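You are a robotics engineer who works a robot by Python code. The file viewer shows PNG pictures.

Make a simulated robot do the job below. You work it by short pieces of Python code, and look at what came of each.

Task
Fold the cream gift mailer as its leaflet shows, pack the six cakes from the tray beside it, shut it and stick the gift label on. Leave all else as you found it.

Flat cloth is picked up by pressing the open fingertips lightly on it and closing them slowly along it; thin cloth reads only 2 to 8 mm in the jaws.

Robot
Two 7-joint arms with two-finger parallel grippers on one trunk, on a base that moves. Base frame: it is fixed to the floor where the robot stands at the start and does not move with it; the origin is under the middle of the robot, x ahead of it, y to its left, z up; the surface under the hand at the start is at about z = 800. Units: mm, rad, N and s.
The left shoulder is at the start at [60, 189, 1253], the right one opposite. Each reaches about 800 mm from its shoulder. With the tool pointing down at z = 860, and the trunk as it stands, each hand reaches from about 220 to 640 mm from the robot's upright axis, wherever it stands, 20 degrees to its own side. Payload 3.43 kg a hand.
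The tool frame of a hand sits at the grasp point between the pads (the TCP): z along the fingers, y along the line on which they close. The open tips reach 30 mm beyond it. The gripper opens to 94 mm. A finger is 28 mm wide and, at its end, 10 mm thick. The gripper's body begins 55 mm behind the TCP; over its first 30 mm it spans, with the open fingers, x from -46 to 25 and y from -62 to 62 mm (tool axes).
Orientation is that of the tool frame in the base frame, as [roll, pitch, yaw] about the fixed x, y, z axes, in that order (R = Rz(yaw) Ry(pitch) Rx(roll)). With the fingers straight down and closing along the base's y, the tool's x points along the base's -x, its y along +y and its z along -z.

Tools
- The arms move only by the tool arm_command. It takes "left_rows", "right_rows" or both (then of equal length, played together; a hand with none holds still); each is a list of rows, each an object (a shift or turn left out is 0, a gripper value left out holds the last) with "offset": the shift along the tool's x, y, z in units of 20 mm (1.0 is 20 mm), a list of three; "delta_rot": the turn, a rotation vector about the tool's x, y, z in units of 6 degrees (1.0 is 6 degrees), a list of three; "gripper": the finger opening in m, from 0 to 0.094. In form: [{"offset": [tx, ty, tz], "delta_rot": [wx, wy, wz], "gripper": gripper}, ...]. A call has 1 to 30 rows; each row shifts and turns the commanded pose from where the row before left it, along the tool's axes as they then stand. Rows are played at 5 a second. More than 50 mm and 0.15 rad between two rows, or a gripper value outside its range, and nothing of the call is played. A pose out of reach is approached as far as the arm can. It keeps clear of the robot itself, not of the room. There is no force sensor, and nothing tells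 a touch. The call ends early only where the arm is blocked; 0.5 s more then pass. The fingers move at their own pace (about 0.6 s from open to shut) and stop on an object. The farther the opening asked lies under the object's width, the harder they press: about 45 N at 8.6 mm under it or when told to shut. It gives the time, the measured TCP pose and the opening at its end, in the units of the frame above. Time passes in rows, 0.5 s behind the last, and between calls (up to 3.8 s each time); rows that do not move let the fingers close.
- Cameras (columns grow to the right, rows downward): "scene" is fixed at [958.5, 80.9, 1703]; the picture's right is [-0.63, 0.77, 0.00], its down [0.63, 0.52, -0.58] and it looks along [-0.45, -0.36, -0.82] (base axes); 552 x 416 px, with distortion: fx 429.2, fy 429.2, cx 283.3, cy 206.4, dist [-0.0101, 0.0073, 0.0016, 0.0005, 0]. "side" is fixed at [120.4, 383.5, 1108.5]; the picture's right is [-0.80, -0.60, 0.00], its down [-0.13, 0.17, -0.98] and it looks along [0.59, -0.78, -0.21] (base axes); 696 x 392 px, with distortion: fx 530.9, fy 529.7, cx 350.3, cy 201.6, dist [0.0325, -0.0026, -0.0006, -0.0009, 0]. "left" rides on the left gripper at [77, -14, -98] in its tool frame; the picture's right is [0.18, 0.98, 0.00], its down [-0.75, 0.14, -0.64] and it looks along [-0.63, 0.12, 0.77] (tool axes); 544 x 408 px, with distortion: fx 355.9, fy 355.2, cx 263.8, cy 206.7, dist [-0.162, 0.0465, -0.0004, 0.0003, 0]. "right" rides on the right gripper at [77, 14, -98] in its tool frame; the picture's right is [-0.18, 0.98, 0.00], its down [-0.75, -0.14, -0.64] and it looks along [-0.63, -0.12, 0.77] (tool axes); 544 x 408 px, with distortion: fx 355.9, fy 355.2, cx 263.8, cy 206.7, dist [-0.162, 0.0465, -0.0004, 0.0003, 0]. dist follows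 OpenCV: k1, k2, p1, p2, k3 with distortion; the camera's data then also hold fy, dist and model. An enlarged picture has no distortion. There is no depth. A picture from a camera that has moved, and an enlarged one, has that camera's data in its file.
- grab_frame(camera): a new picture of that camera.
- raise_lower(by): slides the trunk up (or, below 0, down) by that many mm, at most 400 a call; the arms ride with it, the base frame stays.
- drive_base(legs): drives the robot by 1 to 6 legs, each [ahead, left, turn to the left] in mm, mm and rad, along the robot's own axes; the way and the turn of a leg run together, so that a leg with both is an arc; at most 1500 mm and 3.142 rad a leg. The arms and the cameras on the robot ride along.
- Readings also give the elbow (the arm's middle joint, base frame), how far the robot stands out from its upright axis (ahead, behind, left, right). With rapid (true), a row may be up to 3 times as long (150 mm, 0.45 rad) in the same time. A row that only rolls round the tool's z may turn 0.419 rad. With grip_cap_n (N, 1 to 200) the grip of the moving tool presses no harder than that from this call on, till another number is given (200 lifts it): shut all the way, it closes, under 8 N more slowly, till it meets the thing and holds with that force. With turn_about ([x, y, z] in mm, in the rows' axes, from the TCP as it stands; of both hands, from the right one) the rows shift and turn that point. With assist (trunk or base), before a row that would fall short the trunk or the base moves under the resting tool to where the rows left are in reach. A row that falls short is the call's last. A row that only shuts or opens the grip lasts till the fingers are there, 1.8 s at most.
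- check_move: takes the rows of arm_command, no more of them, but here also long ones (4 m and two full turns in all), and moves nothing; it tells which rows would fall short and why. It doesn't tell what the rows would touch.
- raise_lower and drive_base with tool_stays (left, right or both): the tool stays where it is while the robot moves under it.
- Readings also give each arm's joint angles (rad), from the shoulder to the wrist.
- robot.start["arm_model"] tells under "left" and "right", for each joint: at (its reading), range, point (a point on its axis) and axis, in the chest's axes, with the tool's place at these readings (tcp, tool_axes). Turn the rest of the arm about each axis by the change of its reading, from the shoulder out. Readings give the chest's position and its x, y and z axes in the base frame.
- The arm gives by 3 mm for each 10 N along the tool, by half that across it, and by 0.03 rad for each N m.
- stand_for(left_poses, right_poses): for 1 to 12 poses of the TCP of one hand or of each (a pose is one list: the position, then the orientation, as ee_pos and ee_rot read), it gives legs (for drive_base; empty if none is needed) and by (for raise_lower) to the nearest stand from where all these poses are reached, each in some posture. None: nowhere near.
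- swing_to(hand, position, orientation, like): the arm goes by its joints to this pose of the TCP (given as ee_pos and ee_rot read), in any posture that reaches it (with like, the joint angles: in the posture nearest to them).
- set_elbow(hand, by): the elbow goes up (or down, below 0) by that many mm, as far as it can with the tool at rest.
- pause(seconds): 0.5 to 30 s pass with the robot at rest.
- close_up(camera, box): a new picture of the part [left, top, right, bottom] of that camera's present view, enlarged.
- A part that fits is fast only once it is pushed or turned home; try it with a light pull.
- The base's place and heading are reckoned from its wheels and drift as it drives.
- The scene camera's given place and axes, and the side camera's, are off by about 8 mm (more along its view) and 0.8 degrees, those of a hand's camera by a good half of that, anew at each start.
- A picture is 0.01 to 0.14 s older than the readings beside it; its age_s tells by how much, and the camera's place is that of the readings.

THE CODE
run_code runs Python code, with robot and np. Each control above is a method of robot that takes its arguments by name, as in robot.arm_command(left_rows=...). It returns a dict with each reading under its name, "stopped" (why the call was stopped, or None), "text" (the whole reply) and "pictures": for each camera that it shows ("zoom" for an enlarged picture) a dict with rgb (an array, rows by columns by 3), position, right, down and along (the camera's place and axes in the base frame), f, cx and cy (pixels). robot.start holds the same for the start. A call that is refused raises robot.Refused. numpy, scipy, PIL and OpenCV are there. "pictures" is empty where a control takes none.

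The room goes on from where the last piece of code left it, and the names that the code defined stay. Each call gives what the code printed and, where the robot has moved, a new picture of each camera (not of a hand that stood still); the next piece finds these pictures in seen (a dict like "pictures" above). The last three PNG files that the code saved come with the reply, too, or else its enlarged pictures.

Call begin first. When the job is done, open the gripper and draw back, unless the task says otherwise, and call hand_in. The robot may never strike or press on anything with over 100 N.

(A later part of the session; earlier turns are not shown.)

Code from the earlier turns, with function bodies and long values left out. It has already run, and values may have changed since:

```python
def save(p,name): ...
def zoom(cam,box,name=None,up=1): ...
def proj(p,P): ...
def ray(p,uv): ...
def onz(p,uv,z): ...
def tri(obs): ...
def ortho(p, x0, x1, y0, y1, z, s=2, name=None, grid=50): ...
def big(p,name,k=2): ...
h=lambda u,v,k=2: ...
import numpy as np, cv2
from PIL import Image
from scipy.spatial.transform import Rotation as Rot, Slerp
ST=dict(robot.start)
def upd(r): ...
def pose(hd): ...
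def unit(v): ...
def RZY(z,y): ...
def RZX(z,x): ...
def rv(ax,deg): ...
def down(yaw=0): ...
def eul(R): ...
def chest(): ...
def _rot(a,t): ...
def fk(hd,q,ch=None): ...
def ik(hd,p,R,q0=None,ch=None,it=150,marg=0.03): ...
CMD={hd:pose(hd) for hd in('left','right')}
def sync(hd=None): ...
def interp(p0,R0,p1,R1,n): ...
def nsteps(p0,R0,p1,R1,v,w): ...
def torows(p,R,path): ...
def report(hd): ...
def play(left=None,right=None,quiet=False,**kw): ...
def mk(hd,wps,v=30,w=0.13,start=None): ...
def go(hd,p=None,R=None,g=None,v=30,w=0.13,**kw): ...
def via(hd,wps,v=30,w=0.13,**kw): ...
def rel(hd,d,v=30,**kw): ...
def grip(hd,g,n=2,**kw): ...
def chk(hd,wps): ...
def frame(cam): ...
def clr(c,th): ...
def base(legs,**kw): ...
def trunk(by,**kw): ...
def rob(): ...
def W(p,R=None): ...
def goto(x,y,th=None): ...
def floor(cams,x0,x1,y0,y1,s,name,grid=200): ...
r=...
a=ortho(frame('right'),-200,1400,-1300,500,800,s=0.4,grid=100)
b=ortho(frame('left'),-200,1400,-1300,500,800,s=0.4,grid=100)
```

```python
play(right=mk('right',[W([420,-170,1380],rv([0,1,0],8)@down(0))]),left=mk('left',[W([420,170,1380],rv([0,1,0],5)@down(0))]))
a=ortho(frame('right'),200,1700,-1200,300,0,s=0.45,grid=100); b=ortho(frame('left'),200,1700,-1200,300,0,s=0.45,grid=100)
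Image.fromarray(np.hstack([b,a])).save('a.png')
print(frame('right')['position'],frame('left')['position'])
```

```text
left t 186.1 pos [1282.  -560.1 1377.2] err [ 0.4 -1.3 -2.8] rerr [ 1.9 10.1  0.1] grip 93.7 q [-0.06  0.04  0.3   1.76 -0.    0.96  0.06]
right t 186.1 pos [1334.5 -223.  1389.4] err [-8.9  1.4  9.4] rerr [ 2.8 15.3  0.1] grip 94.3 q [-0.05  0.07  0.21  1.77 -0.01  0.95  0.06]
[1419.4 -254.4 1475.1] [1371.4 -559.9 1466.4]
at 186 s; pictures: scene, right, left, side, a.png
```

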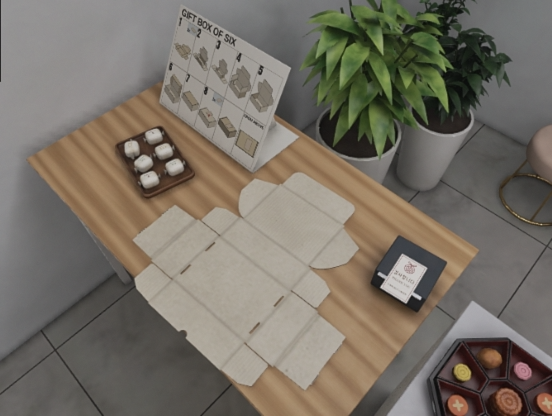

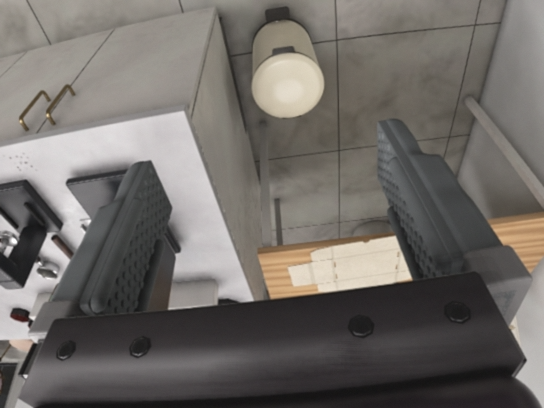

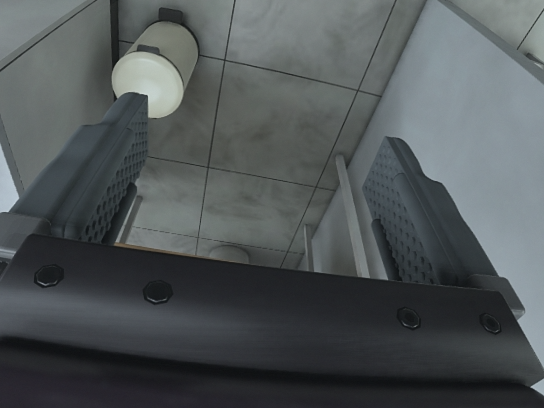

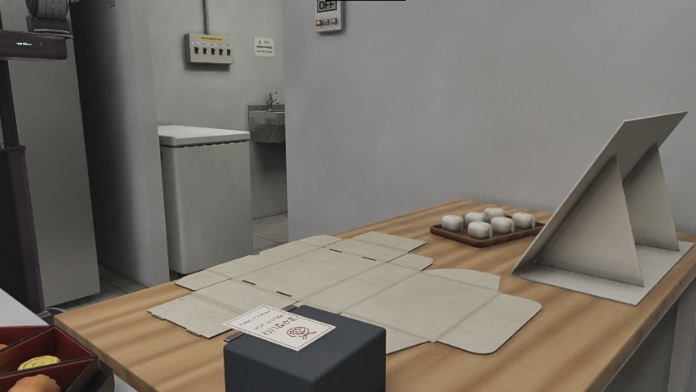

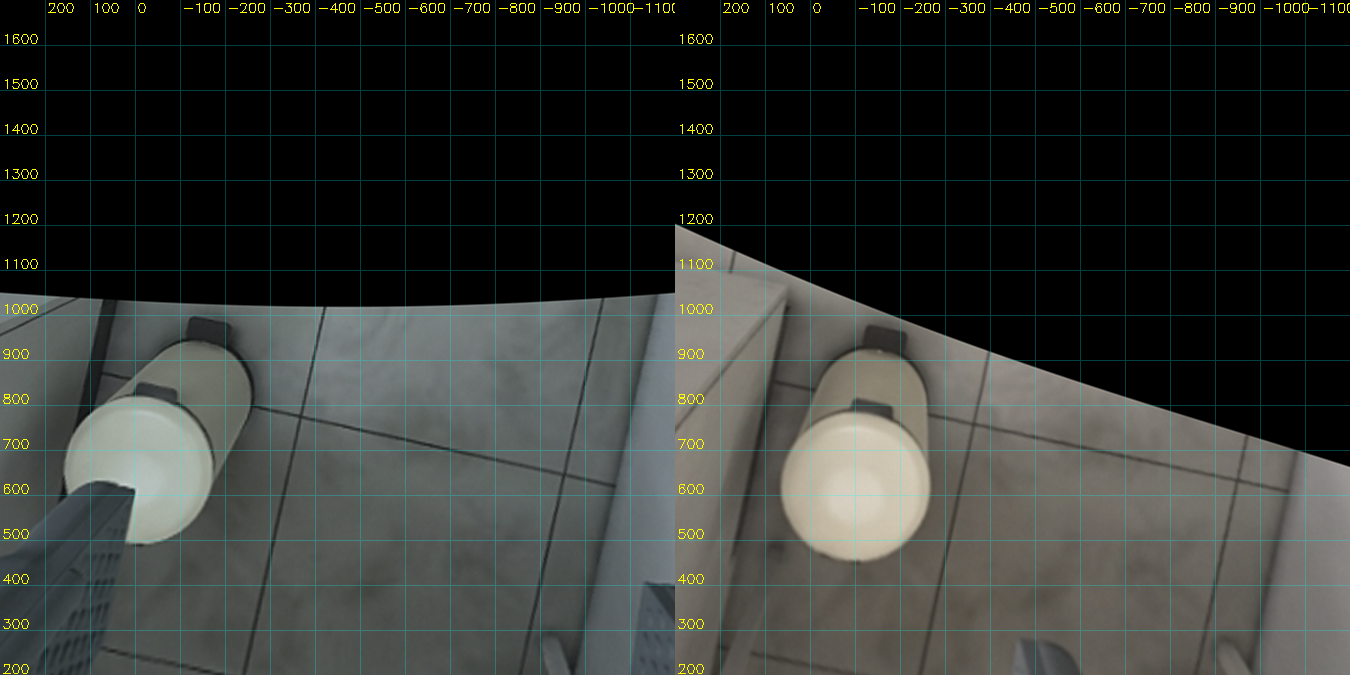

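```python
sync()
O=np.array([455,-215.]); ax=np.array([-0.977,0.213]); ay=np.array([-0.213,-0.977])
r=goto(*(O-850*ax+300*ay),167.7)
play(right=mk('right',[W([330,-230,1300],rv([0,0,1],-50)@down(0))]),left=mk('left',[W([400,170,1300],down(0))]))
pr=frame('right'); pl=frame('left')
def local(p):
    c,Q,_=rob(); q=dict(p)
    q['position']=Q.T@(p['position']-c)
    for k in('right','down','along'): q[k]=Q.T@p[k]
    return q
a=ortho(local(pr),200,1300,-900,600,0,s=0.45,grid=100); b=ortho(local(pl),600,1700,-900,600,800,s=0.45,grid=100)
Image.fromarray(np.hstack([b,a])).save('a.png'); print(local(pr)['position'])
```

```text
None [1213.0, -688.1, 2.917] [1213.4, -688.6, 1388.0]
left t 192.8 pos [ 785.6 -767.1 1299.1] err [ 0.1 -0.5 -0.9] rerr [0.2 0.3 0. ] grip 93.7 q [-0.06  0.09  0.41  1.84  0.    0.79  0.06]
right t 192.8 pos [ 941.7 -393.5 1301.4] err [ 0.5 -1.9  1.4] rerr [0.  0.1 0.2] grip 94.3 q [ 0.14 -0.08  0.39  2.12  0.    0.72  0.73]
[ 289.675 -159.149 1397.9  ]
at 193 s; pictures: scene, right, left, side, a.png
```

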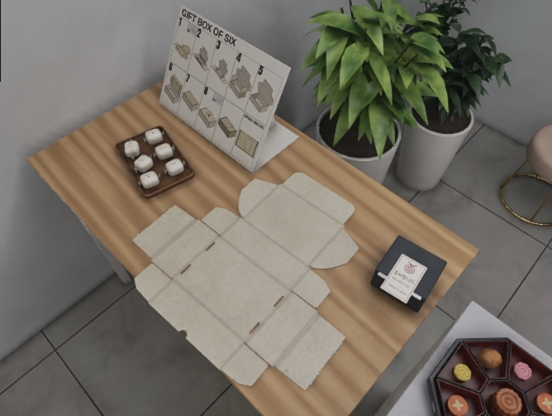

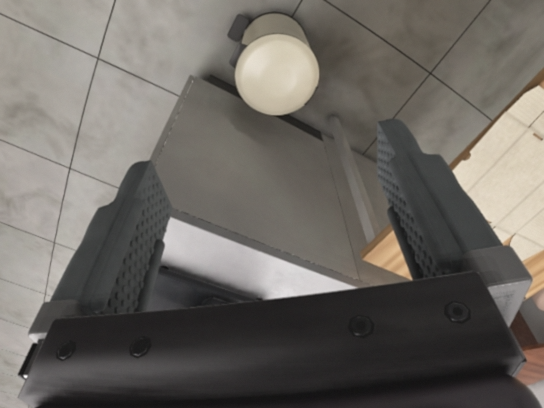

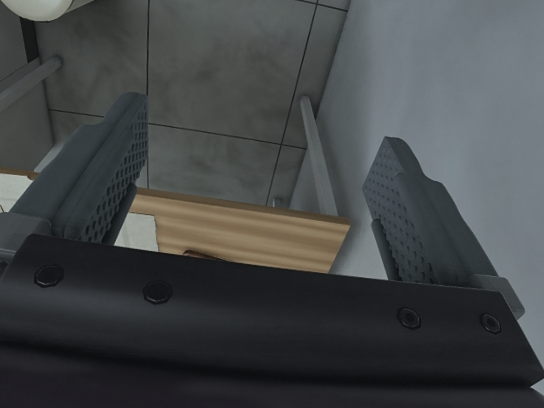

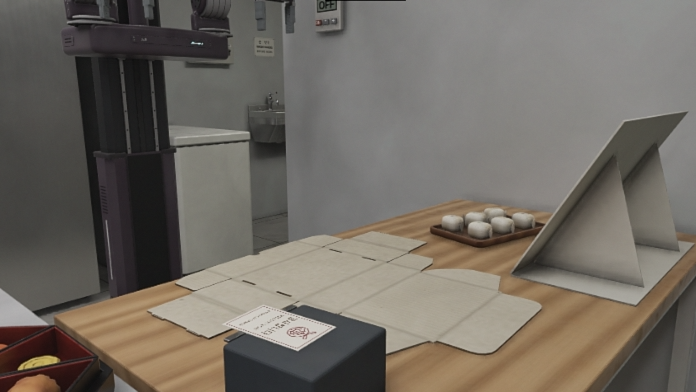

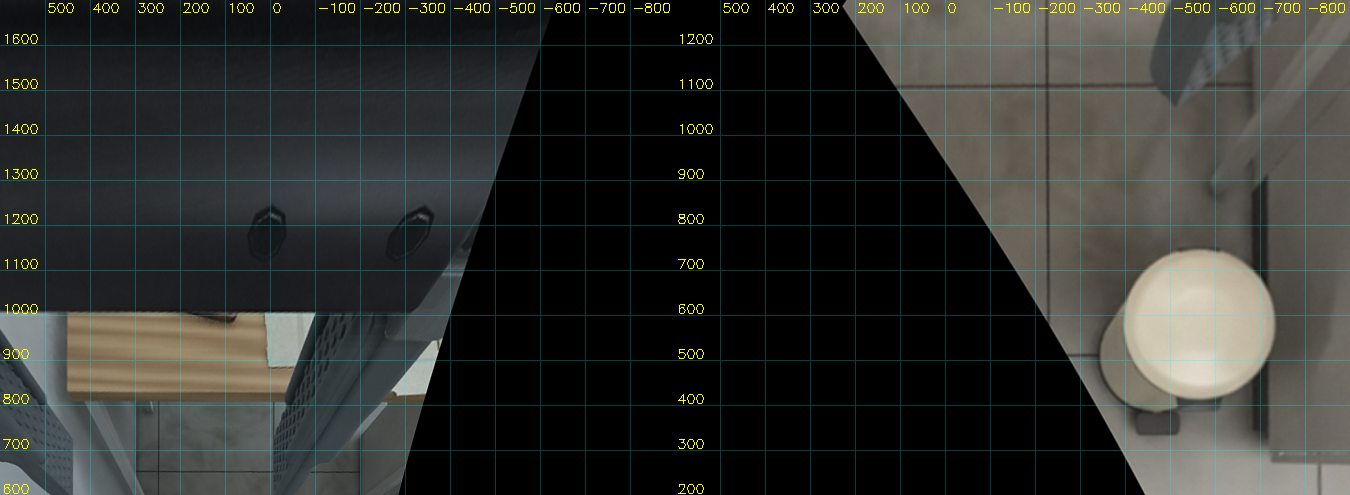

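```python
play(right=mk('right',[W([360,-190,1300],down(0))]),left=mk('left',[W([360,170,1300],down(0))]),quiet=True)
r=base([[0,-85,0],[520,0,0]])
if not r['stopped']:
    trunk(-130)
pr=frame('right'); pl=frame('left')
a=ortho(local(pr),250,950,-600,560,800,s=0.7,grid=100); b=ortho(local(pl),250,950,-600,560,800,s=0.7,grid=100)
Image.fromarray(np.hstack([b,a])).save('a.png'); print(local(pr)['position'])
```

```text
None [725.2, -488.6, 2.911] [725.2, -492.1, 1380.5]
None [723.5, -492.3, 1250.4] [-823.0, 167.0]
[ 283.531 -170.362 1269.9  ]
at 201 s; pictures: scene, right, left, side, a.png
```

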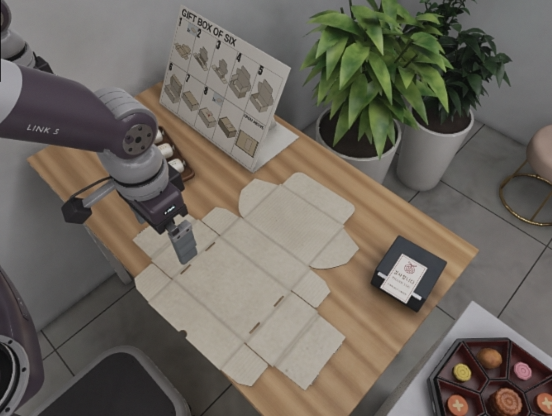

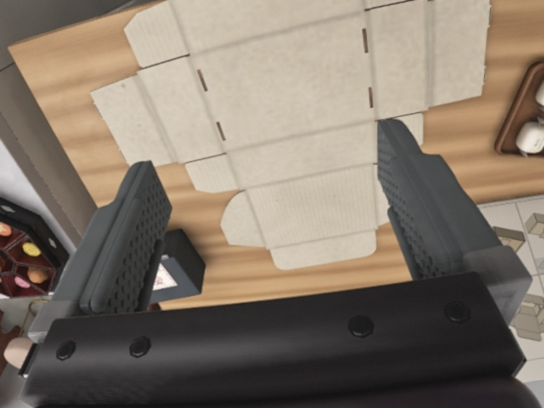

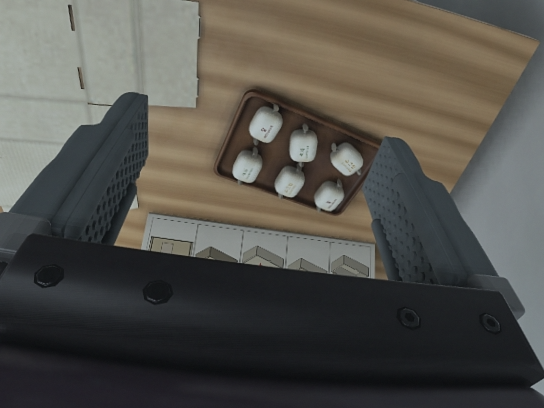

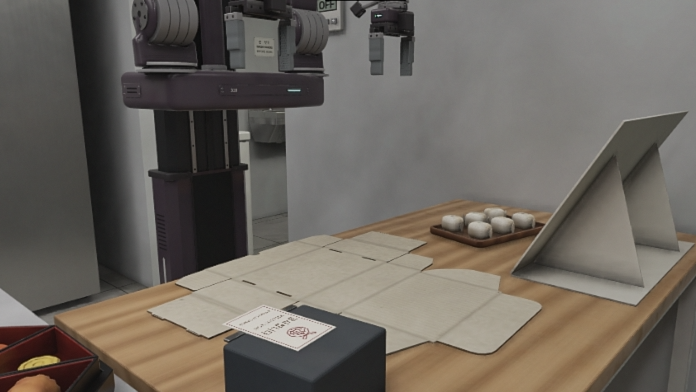

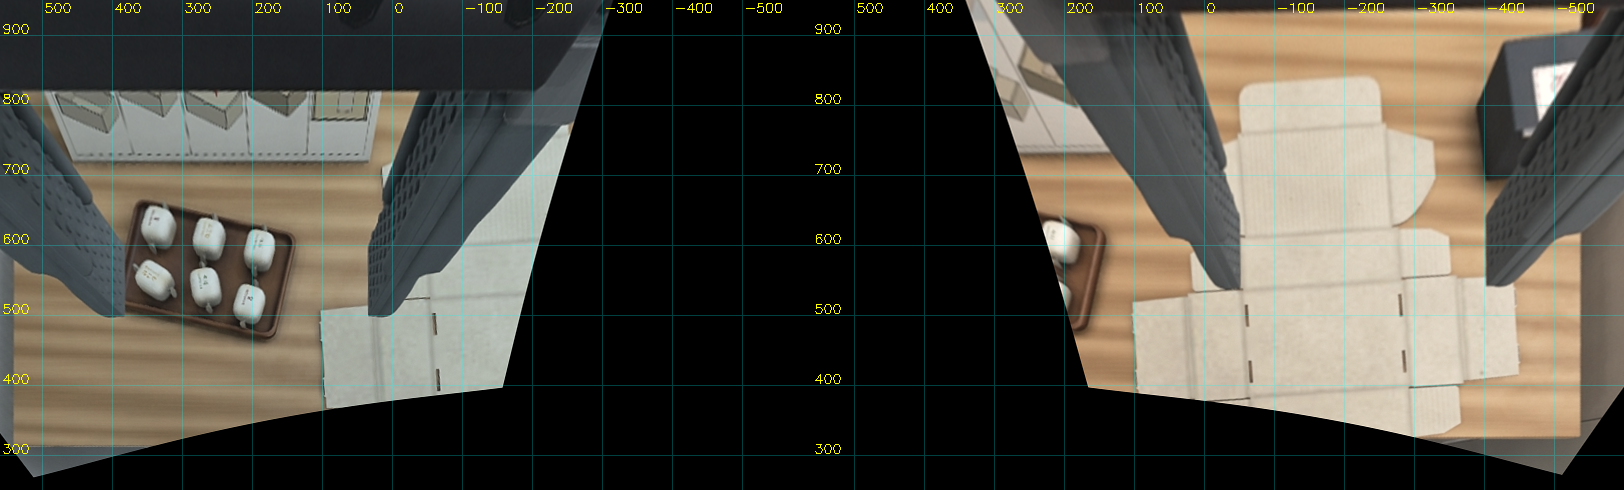

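```python
c0,Q0,th0=rob(); c0=np.r_[ST['chest position'][:2],0.]; print(c0,th0)
lib2=r'''
WF={'c':c0.copy(),'Q':Q0.copy()}
def pose(hd):
    return WF['Q'].T@(np.array(ST[hd+'_ee_pos'],float)-WF['c']), WF['Q'].T@Rot.from_euler('xyz',ST[hd+'_ee_rot']).as_matrix()
def chest():
    return WF['Q'].T@(np.array(ST['chest position'],float)-WF['c']), WF['Q'].T@np.array(ST['chest axes'],float).T
def topose(p,R):
    return [float(a) for a in WF['Q']@np.array(p,float)+WF['c']], eul(WF['Q']@R)
def camR(p): return np.stack([p['right'],p['down'],p['along']],1)
def setcam(p,pos,R):
    q=dict(p); q['position']=pos; q['right'],q['down'],q['along']=R.T; return q
CAL={k:np.zeros(6) for k in('left','right','scene','side')}
def cal(p,cam,x=None):
    # hand cameras: odometry frame -> work frame, then a correction in the camera's own axes
    x=CAL[cam] if x is None else x
    if cam in('left','right'):
        pos=WF['Q'].T@(p['position']-WF['c']); R=WF['Q'].T@camR(p)
    else:
        pos=FIX['Q']@p['position']+FIX['c']; R=FIX['Q']@camR(p)
    q=setcam(p,pos+R@x[:3],R@Rot.from_rotvec(x[3:]).as_matrix()); q['raw']=p; q['cam']=cam
    return q
def frame(cam):
    return cal(robot.grab_frame(camera=cam)['pictures'][cam],cam)
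def zoom(cam,box,name=None,up=1,flip=False,gain=1):
    r=robot.close_up(camera=cam, box=[int(b) for b in box])
    z=cal(r['pictures']['zoom'],cam)
    if name:
        a=z['rgb'][::-1,::-1] if flip else z['rgb']
        im=Image.fromarray(np.clip(a*float(gain),0,255).astype(np.uint8))
        if up!=1: im=im.resize((int(im.width*up),int(im.height*up)),Image.LANCZOS)
        im.save(name)
    return z
def swing(hd,p,R,like=None):
    a,b=topose(p,R); kw={} if like is None else {'like':[float(x) for x in like]}
    r=upd(robot.swing_to(hand=hd,position=a,orientation=b,**kw)); CMD[hd]=(np.array(p,float),R)
    if r['stopped']: print('STOPPED',r['stopped']); sync(hd)
    report(hd)
'''
exec(lib2); open('lib2.py','w').write(lib2)
# rough old-frame -> work-frame transform from the slots
old=np.array([[672,-166.5],[751,-168],[669.5,-383.5],[748.5,-385]]); new=np.array([[514,-280],[434,-285],[499,-61],[419,-66]])
th=np.arctan2(*( (new-new.mean(0)).T@(old-old.mean(0)) ).ravel()[[2,0]] ) 
H=(old-old.mean(0)).T@(new-new.mean(0)); th=np.arctan2(H[0,1]-H[1,0],H[0,0]+H[1,1])
Qf=rv([0,0,1],np.degrees(th)); FIX={'Q':Qf,'c':np.r_[new.mean(0),0]-Qf@np.r_[old.mean(0),0]}
print(np.degrees(th),FIX['c'])
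sync()
VIEWS=[]
def snap(hd):
    p=frame(hd); VIEWS.append(p); return p
go('left',[300,260,1150],down(0),quiet=True)
for p,yaw,tilt in [([300,-170,1100],0,0),([310,-170,1000],0,-5),([430,-380,1080],70,0),([420,30,1080],-70,0),([640,-300,1050],140,0),([620,-50,1080],-135,0)]:
    R=rv([0,0,1],yaw)@rv([0,1,0],tilt)@down(0)
    if yaw==-70: go('left',[250,330,1150],quiet=True); via('right',[([380,-200,1080],down(0))],quiet=True)
    if yaw==140: via('right',[([450,-200,1080],down(30))],quiet=True)
    if yaw==-135: via('right',[([500,-200,1080],down(0))],quiet=True)
    go('right',p,R); snap('right')
via('right',[([450,-200,1100],down(-30)),([250,-330,1150],down(0))],quiet=True)
Image.fromarray(np.vstack([np.hstack([v['rgb'] for v in VIEWS[i:i+3]]) for i in(0,3)])).save('a.png')
```

```text
[ 723.5 -492.3    0. ] 167.11446554137004
-175.41162341716887 [1196.533 -391.049    0.   ]
right t 204.3 pos [ 299.1 -169.6 1099.1] err [-0.9  0.4 -0.9] rerr [-0.3  0.1  0.1] grip 94.3 q [-0.09 -0.06  0.57  2.2  -0.01  0.43  0.09]
right t 206.1 pos [ 309.5 -170.4  998.2] err [-0.5 -0.4 -1.8] rerr [0.  0.  0.2] grip 94.3 q [-0.08  0.07  0.94  2.   -0.16  0.04  0.24]
right t 209.4 pos [ 429.5 -379.9 1076.4] err [-0.5  0.1 -3.6] rerr [-0.   0.1 -0.1] grip 94.3 q [ 0.47  0.39  0.58  1.45 -0.    0.72 -1.69]
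right t 216.2 pos [ 419.5   30.1 1078.1] err [-0.5  0.1 -1.9] rerr [-0.1  0.  -0.1] grip 94.3 q [-0.55  0.4   0.58  1.42 -0.    0.74  1.77]
right t 222.9 pos [ 586.9 -272.5 1056.1] err [-53.1  27.5   6.1] rerr [ -0.1   0.1 -29.8] grip 94.3 q [ 0.16  0.98  0.15  1.04 -0.    0.98 -2.08]
right t 229.0 pos [ 571.8  -93.6 1086.1] err [-48.2 -43.6   6.1] rerr [-0.1 -0.1 61.7] grip 94.3 q [-0.18  0.9   0.11  1.16 -0.    0.96  1.46]
at 230 s; pictures: scene, right, left, side, a.png
```

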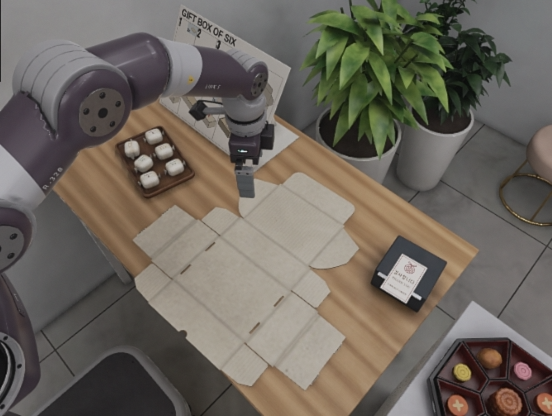

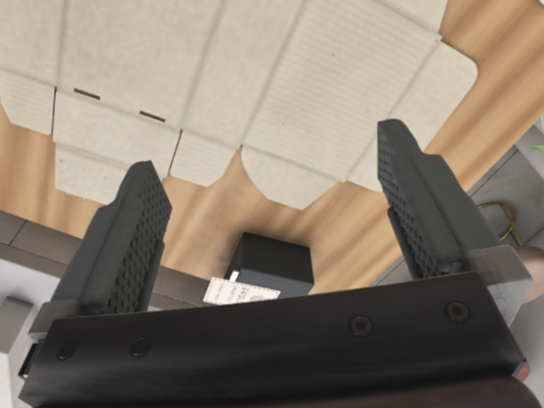

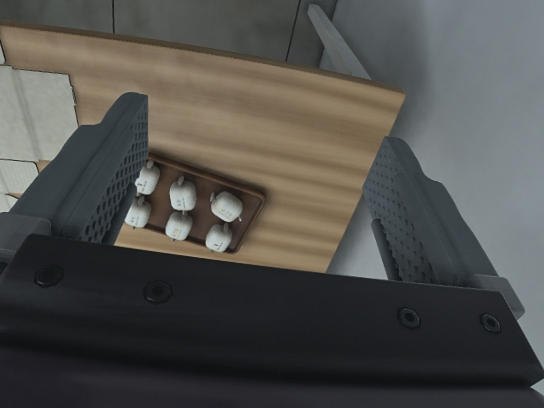

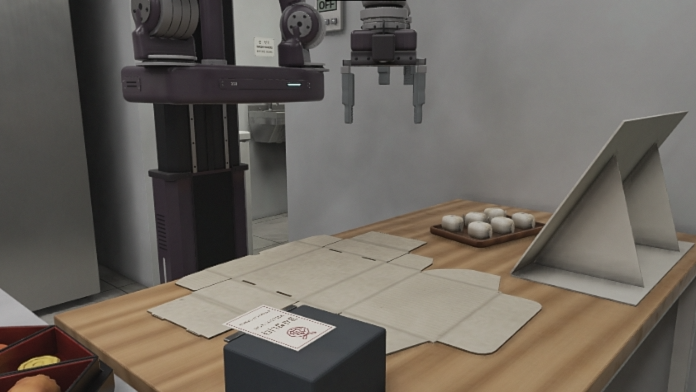

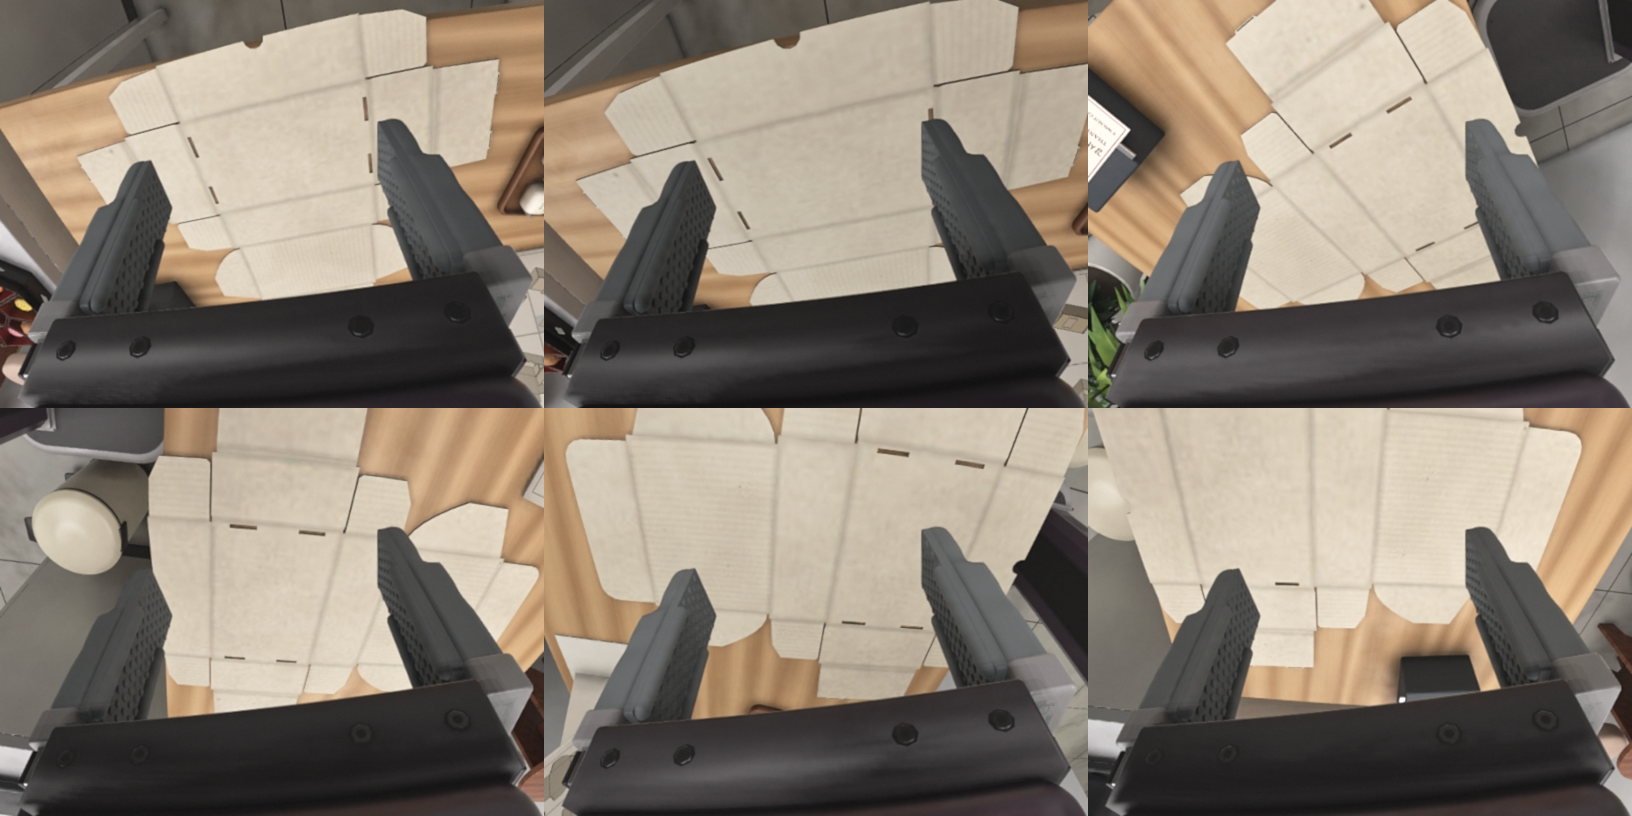

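```python
print(LAST['text']); print([k for k in LAST])
print(pose('right'),CMD['right'])
```

```text
t: 230.1
left_ee_pos: [405.9, -759.4, 1149.7]
left_ee_rot: [3.141, 0.002, -0.223]
left_gripper_width: 93.7
left_joint angles: [0.646, -0.229, 0.583, 2.166, 0.005, 0.616, -0.649]
left_elbow: [577.4, -685.1, 1554.2]
right_ee_pos: [188.7, -226.9, 1089.9]
right_ee_rot: [3.139, -0.001, -1.14]
right_gripper_width: 94.3
right_joint angles: [-0.096, 0.922, 0.075, 1.169, 0.003, 0.974, 1.009]
right_elbow: [432.4, -260.1, 1418.2]
right hand out of reach, approached as far as the arm can: row 4 (row 4: joint 6 at its end (1 is at the shoulder); short by 15.0 mm and 0.122 rad)
right joints allow a turn about the tool's z of: [1.92, -4.014]
trunk travel left (down, up): [-835.0, 155.0]
robot x, y, heading: [725.3, -488.7, 2.911]
stands out: [640.0, 258.0, 394.0, 260.0]
chest position: [723.6, -490.8, 1264.5]
chest axes: [[-0.9748, 0.2229, -0.0014], [-0.2229, -0.9748, -0.0002], [-0.0014, 0.0001, 1.0]]
['stopped', 'text', 't', 'left_ee_pos', 'left_ee_rot', 'left_gripper_width', 'left_joint angles', 'left_elbow', 'right_ee_pos', 'right_ee_rot', 'right_gripper_width', 'right_joint angles', 'right_elbow', 'right hand out of reach, approached as far as the arm can', "right joints allow a turn about the tool's z of", 'trunk travel left (down, up)', 'robot x, y, heading', 'stands out', 'chest position', 'chest axes', 'pictures']
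(array([ 580.518, -139.454, 1089.9  ]), array([[-0.61 ,  0.793,  0.001],
       [ 0.793,  0.61 ,  0.002],
       [ 0.001,  0.003, -1.   ]])) (array([ 250., -330., 1150.]), array([[-1.,  0.,  0.],
       [ 0.,  1.,  0.],
       [ 0.,  0., -1.]]))
at 230 s; pictures: none, as the robot has not moved
```

```python
lib3=r'''
class Short(Exception): pass
def play(left=None,right=None,quiet=False,**kw):
    paths={k:v for k,v in(('left',left),('right',right)) if v}
    n=max(len(v) for v in paths.values())
    for k in paths: paths[k]=list(paths[k])+[paths[k][-1][:2]]*(n-len(paths[k]))
    for i in range(0,n,30):
        a={k+'_rows':torows(*CMD[k],v[i:i+30]) for k,v in paths.items()}
        r=upd(robot.arm_command(**a,**kw))
        globals()['LAST']=r
        for k,v in paths.items(): CMD[k]=v[i:i+30][-1][:2]
        bad=[f'{k}: {r[k]}' for k in r if 'reach' in k or 'short' in k or 'block' in k or 'itself' in k]
        if r['stopped'] or bad:
            print('STOPPED',r['stopped'],bad)
            for k in paths: report(k); sync(k)
            raise Short()
    if not quiet:
        for k in paths: report(k)
    return True
'''
exec(lib3); open('lib3.py','w').write(lib3)
sync('right')
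go('right',[480,-200,1100],down(-30))
sync('right')
go('right',[200,-380,1120],down(-20))
for p,yaw,tilt in [([330,-60,1050],-10,0),([340,-120,980],-10,0),([420,30,1080],-80,0),([430,-170,1000],60,-10),([520,60,1020],-110,0),([400,150,1000],0,0)]:
    R=rv([0,0,1],yaw)@rv([0,1,0],tilt)@down(0)
    if yaw==-110: go('left',[450,-50,1020],down(-20),quiet=True)
    go('left',p,R); snap('left')
Image.fromarray(np.vstack([np.hstack([v['rgb'] for v in VIEWS[i:i+3]]) for i in(6,9)])).save('a.png')
```

```text
right t 231.9 pos [ 478.6 -199.2 1100. ] err [-1.4  0.8 -0. ] rerr [-0.3  0.2 -0.1] grip 94.3 q [ 0.02  0.54  0.25  1.65 -0.01  0.7   0.51]
right t 235.4 pos [ 200.2 -381.3 1117.3] err [ 0.2 -1.3 -2.7] rerr [-0.1 -0.3  0.1] grip 94.3 q [ 0.93 -0.03  0.41  2.31  0.01  0.45 -0.59]
left t 238.8 pos [ 329.4  -60.2 1051.1] err [-0.6 -0.2  1.1] rerr [ 0.1 -0.1  0.1] grip 93.7 q [-0.74  0.39  0.52  1.74 -0.    0.5   0.57]
left t 240.7 pos [ 340.2 -120.6  981.3] err [ 0.2 -0.6  1.3] rerr [ 0.1 -0.1  0.1] grip 93.7 q [-0.83  0.66  0.5   1.48 -0.    0.49  0.66]
left t 243.3 pos [ 421.1   29.6 1081.8] err [ 1.1 -0.4  1.8] rerr [-0.3  0.  -0. ] grip 93.7 q [-0.4   0.39  0.45  1.65  0.01  0.65 -1.  ]
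left t 247.4 pos [ 431.9 -171.  1001.5] err [ 1.9 -1.   1.5] rerr [ 0.2 -0.1  0.2] grip 93.7 q [-0.83  0.98  0.31  0.97 -0.21  0.94  2.01]
left t 253.4 pos [ 522.3   60.9 1022.9] err [2.3 0.9 2.9] rerr [0. 0. 0.] grip 93.7 q [-0.27  0.76  0.4   1.23  0.    0.75 -1.65]
left t 256.7 pos [ 400.4  151.6 1002. ] err [0.4 1.6 2. ] rerr [-0.  -0.2  0.3] grip 93.7 q [-0.11  0.39  0.67  1.73  0.    0.35  0.11]
at 257 s; pictures: scene, right, left, side, a.png
```

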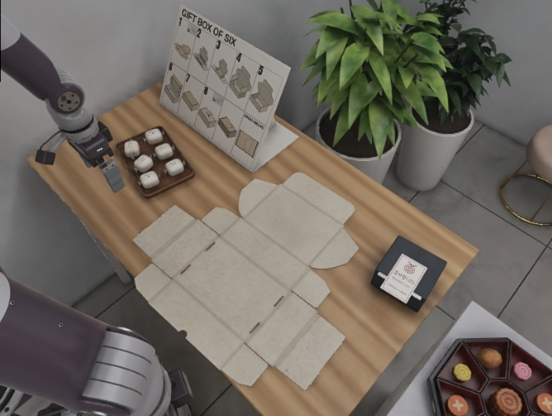

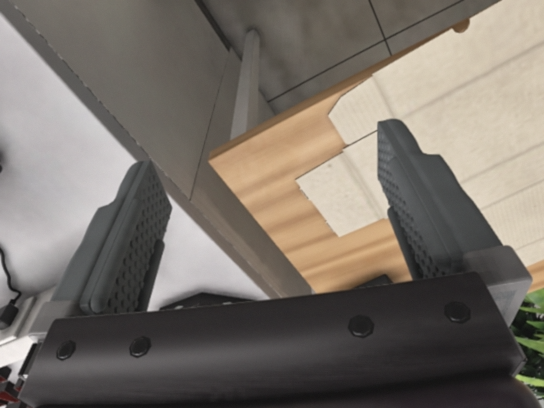

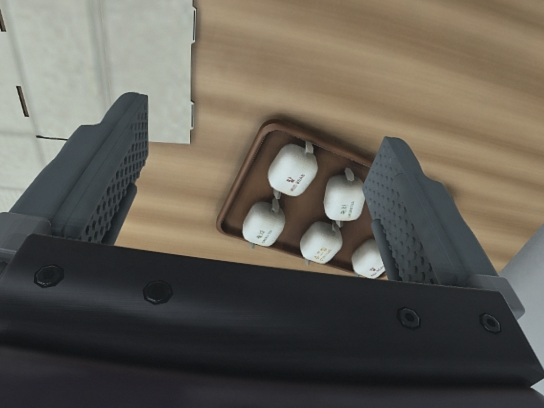

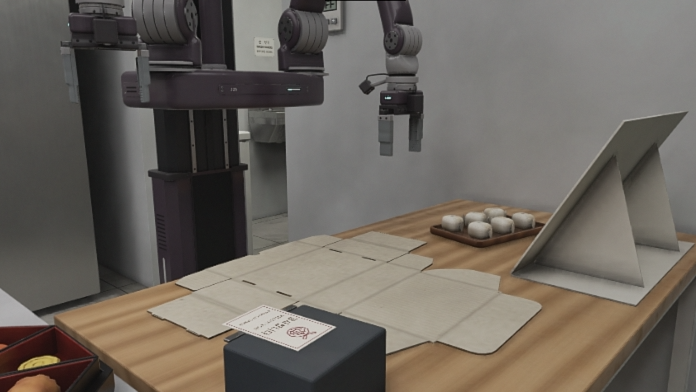

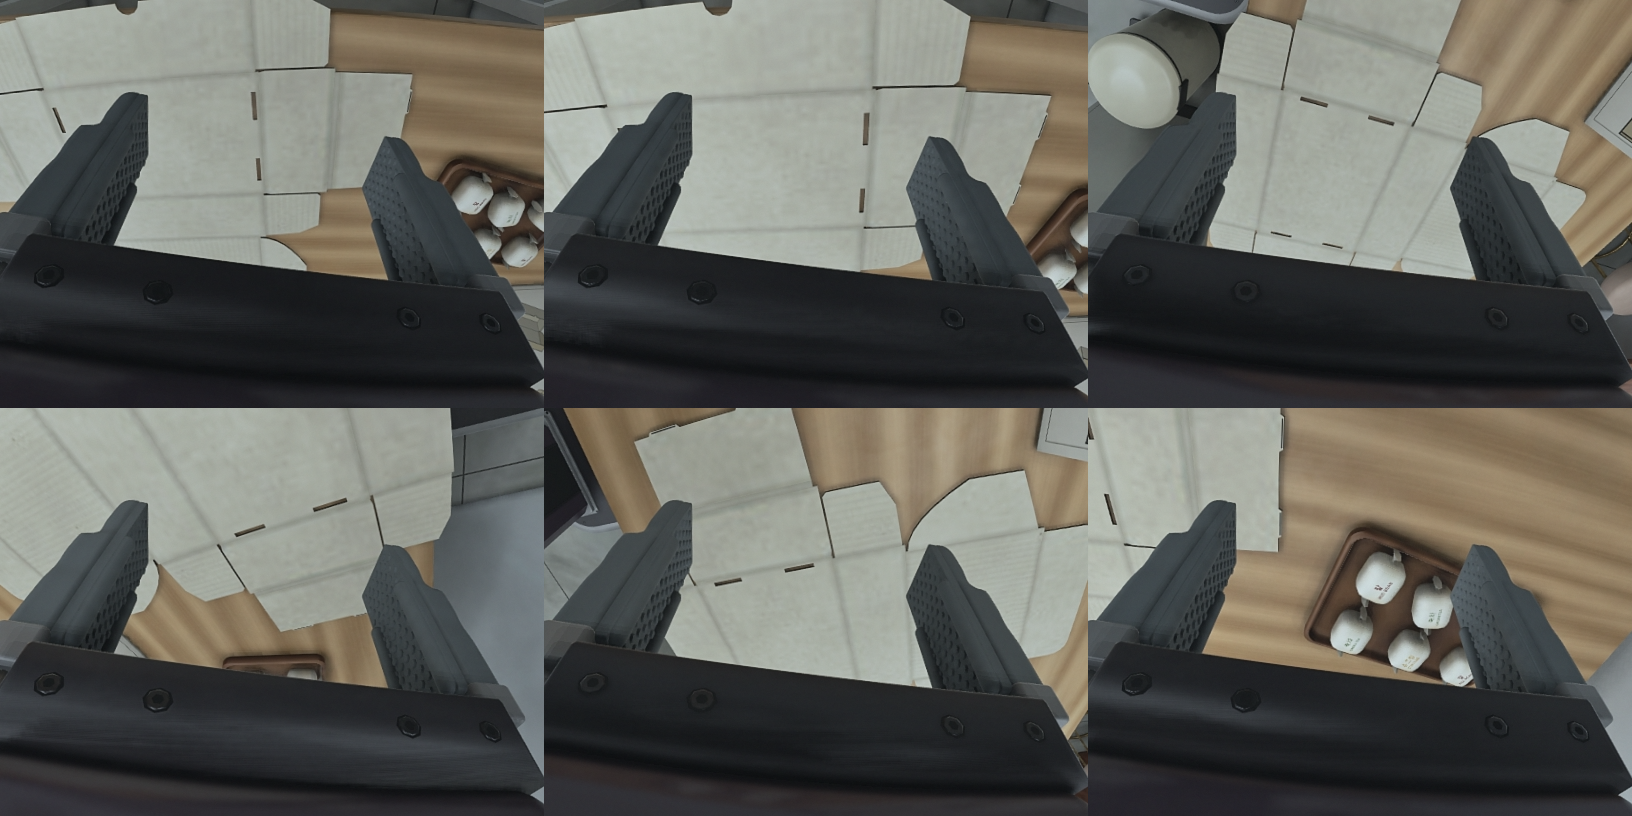

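```python
ZS=zoom('scene',[120,160,380,400]); ZD=zoom('side',[130,180,560,392]); VIEWS2=VIEWS+[ZD]
ortho(ZS,280,860,-480,130,801,s=1.8,name='a.png')
```

```text
at 257 s; pictures: a.png
```

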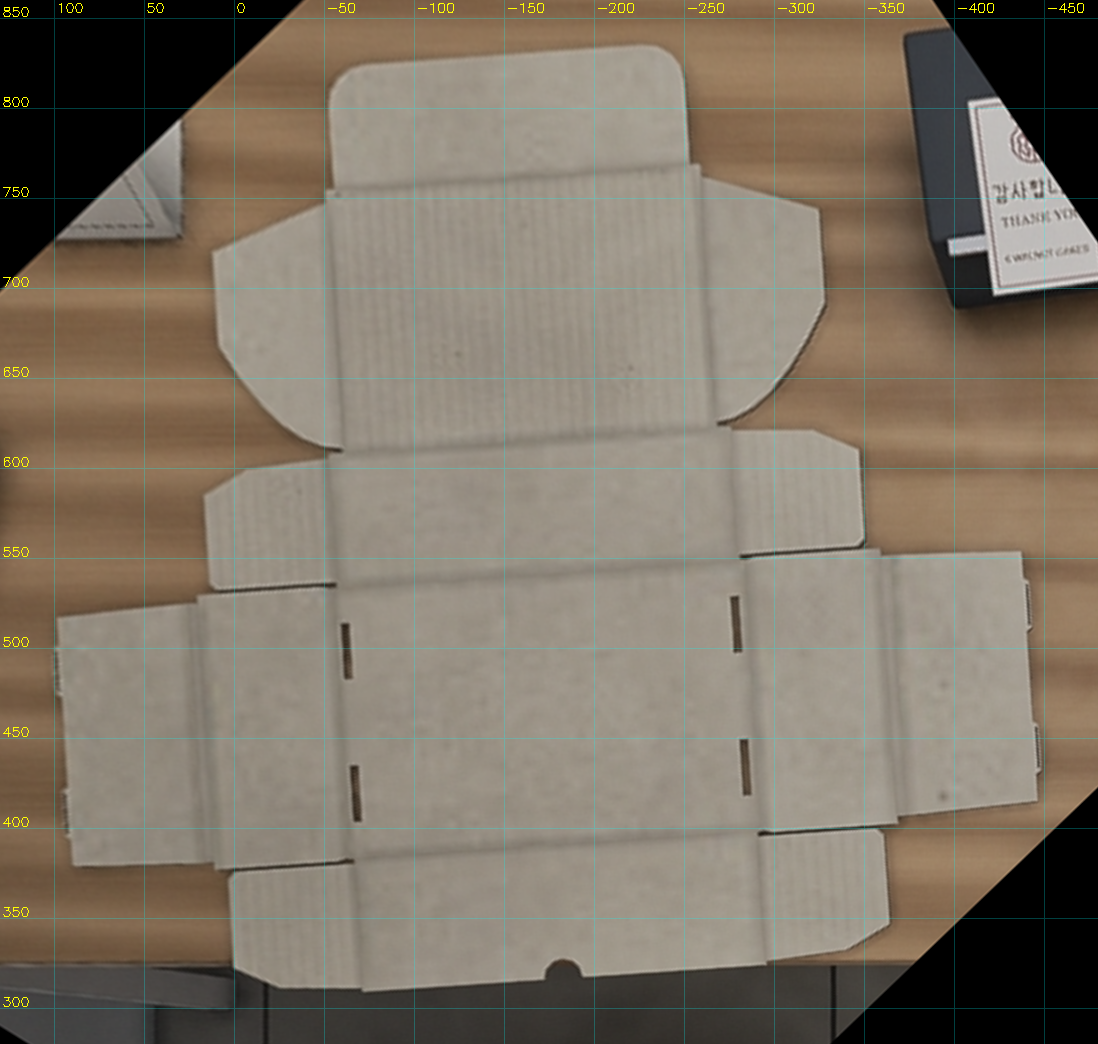

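```python
from scipy.optimize import least_squares
px=[(346,651),(356,793),(736,624),(745,767),(57,617),(73,866),(1021,552),(1037,801),(213,253),(818,209),(204,495),(858,449),(327,195),(699,170),(210,592),(230,872),(872,548),(890,825),(335,585),(745,555),(762,832),(350,861),(338,452),(722,424),(889,923),(360,68),(672,52)]
FP=np.array([[860-v/1.8,130-u/1.8,801] for u,v in px])
def patch(p,c,r,s=2):
    return cv2.cvtColor(ortho(p,c[0]-r,c[0]+r,c[1]-r,c[1]+r,c[2],s=s,grid=0),cv2.COLOR_RGB2HSV)[...,2].astype(np.float32)-ortho(p,c[0]-r,c[0]+r,c[1]-r,c[1]+r,c[2],s=s,grid=0).astype(np.float32).std(2)*2
def match(views,rad):
    OBS=[]
    for j,c in enumerate(FP):
        T=patch(ZS,c,20); OBS.append((ZS['raw'],'scene',j,proj(ZS,c)))
        for p in views:
            p=cal(p['raw'],p['cam'])
            if (c-p['position'])@p['along']<50: continue
            uv=proj(p,c); Hh,Ww=p['rgb'].shape[:2]
            if not(15<uv[0]<Ww-15 and 15<uv[1]<Hh-15): continue
            I=patch(p,c,20+rad); m=cv2.matchTemplate(I,T,cv2.TM_CCOEFF_NORMED)
            _,mx,_,(u,v)=cv2.minMaxLoc(m)
            if mx<0.75 or min(u,v)==0 or max(u,v)==m.shape[0]-1: continue
            du=0.5*(m[v,u-1]-m[v,u+1])/(m[v,u-1]-2*m[v,u]+m[v,u+1]); dv=0.5*(m[v-1,u]-m[v+1,u])/(m[v-1,u]-2*m[v,u]+m[v+1,u])
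            P=c+np.array([rad-(v+dv)/2,rad-(u+du)/2,0]); OBS.append((p['raw'],p['cam'],j,proj(p,P)))
    return OBS
cams=['left','right','scene','side']
def solve(OBS):
    ids={}
    for o in OBS:
        if o[1] in('left','right'): ids.setdefault(id(o[0]),len(ids))
    n=len(FP); nv=len(ids)
    def res(x,raw=False):
        C={k:x[6*i:6*i+6]*np.array([1,1,1,.002,.002,.002]) for i,k in enumerate(cams)}
        P=np.c_[x[24:24+2*n].reshape(n,2),np.full(n,x[24+2*n])]; dv=x[25+2*n:].reshape(nv,6)
        cache={}; out=[]
        for p,k,j,uv in OBS:
            if id(p) not in cache:
                xx=C[k]+(dv[ids[id(p)]]*np.array([1,1,1,.002,.002,.002]) if id(p) in ids else 0); cache[id(p)]=cal(p,k,xx)
            out.append(proj(cache[id(p)],P[j])-uv)
        out=np.array(out)
        if raw: return out,C,P,dv
        return np.r_[out.ravel()/0.6,x[:12]/5,x[12:24]/15,dv.ravel()/0.7]
    x0=np.r_[np.zeros(24),FP[:,:2].ravel(),801,np.zeros(nv*6)]
    s=least_squares(res,x0,loss='soft_l1',f_scale=2,max_nfev=25)
    return res(s.x,True)
OBS=match(VIEWS2,16); print(len(OBS),{k:sum(o[1]==k for o in OBS) for k in cams})
out,C,P,dv=solve(OBS)
for k in cams: print(k,C[k][:3],np.degrees(C[k][3:]),np.median(np.linalg.norm(out[[o[1]==k for o in OBS]],axis=1)))
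print(P[0,2]); print(dv.round(1)); print((P-FP)[:6])
```

```text
193 {'left': 57, 'right': 88, 'scene': 27, 'side': 21}
left [0.612 3.391 3.65 ] [-0.043 -0.057 -0.07 ] 0.18336935644315747
right [-1.564 -5.346 -3.155] [ 0.184 -0.04   0.142] 0.19699105501060596
scene [-2.516 15.585 -8.534] [ 0.526 -0.042  0.23 ] 0.1377395817171385
side [-10.623  -2.112  11.97 ] [ 0.034 -0.449  0.032] 0.1809109245660468
801.4588936157409
[[-0.3  0.8 -0.2 -0.6  0.1 -0.8]
 [-0.   0.5  0.4 -0.5 -0.2  0.6]
 [ 0.3 -0.3 -0.4  0.3 -0.1  0.5]
 [-0.5 -0.1  0.2 -0.  -0.3 -0.3]
 [ 0.3  0.1  0.1 -0.3  0.1 -0.1]
 [-0.2 -0.2 -0.2  0.1 -0.  -0.4]
 [ 0.4  0.5  0.  -0.3  0.3  0.3]
 [ 0.1 -0.2 -0.4  0.2  0.2 -0.2]
 [-0.1  0.1  0.3  0.2 -0.4  0.7]
 [ 0.  -0.4  0.2  0.3  0.2 -0.3]
 [-0.2 -0.3  0.   0.1 -0.2 -0. ]
 [ 0.1 -0.3 -0.   0.3  0.1 -0.1]]
[[-8.069 -1.978  0.459]
 [-8.642 -1.93   0.459]
 [-9.249 -3.271  0.459]
 [-9.484 -3.251  0.459]
 [-7.177 -0.628  0.459]
 [-8.152 -0.715  0.459]]
at 257 s; pictures: none, as the robot has not moved
```

```python
for k in cams: CAL[k]=C[k]
FP=P.copy()
sl=P[:4,:2]; bc=sl.mean(0); e=(sl[0]+sl[1]-sl[2]-sl[3]); bth=np.degrees(np.arctan2(-e[0],e[1])); print(bc,bth,np.linalg.norm(e)/2)
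BOX={'c':np.r_[bc,800.],'R':rv([0,0,1],bth)}
def inframe(p,c,R): return setcam(p,R.T@(p['position']-c),R.T@camR(p))
ZS=cal(ZS['raw'],'scene')
z1=zoom('scene',[230,270,360,400]); 
a=ortho(inframe(ZS,BOX['c'],BOX['R']),-170,380,-290,10,1.5,s=2,grid=20)
b=ortho(inframe(z1,BOX['c'],BOX['R']),-170,105,-290,-90,1.5,s=4,grid=10)
Image.fromarray(np.hstack([a,b])).save('a.png')
zoom('left',[120,0,240,150],'b.png',2,gain=1.2)
zoom('side',[140,270,270,350],'c.png',2)
```

```text
[ 457.389 -175.802] 3.6039328455956037 218.12705479228475
at 257 s; pictures: a.png, b.png, c.png
```

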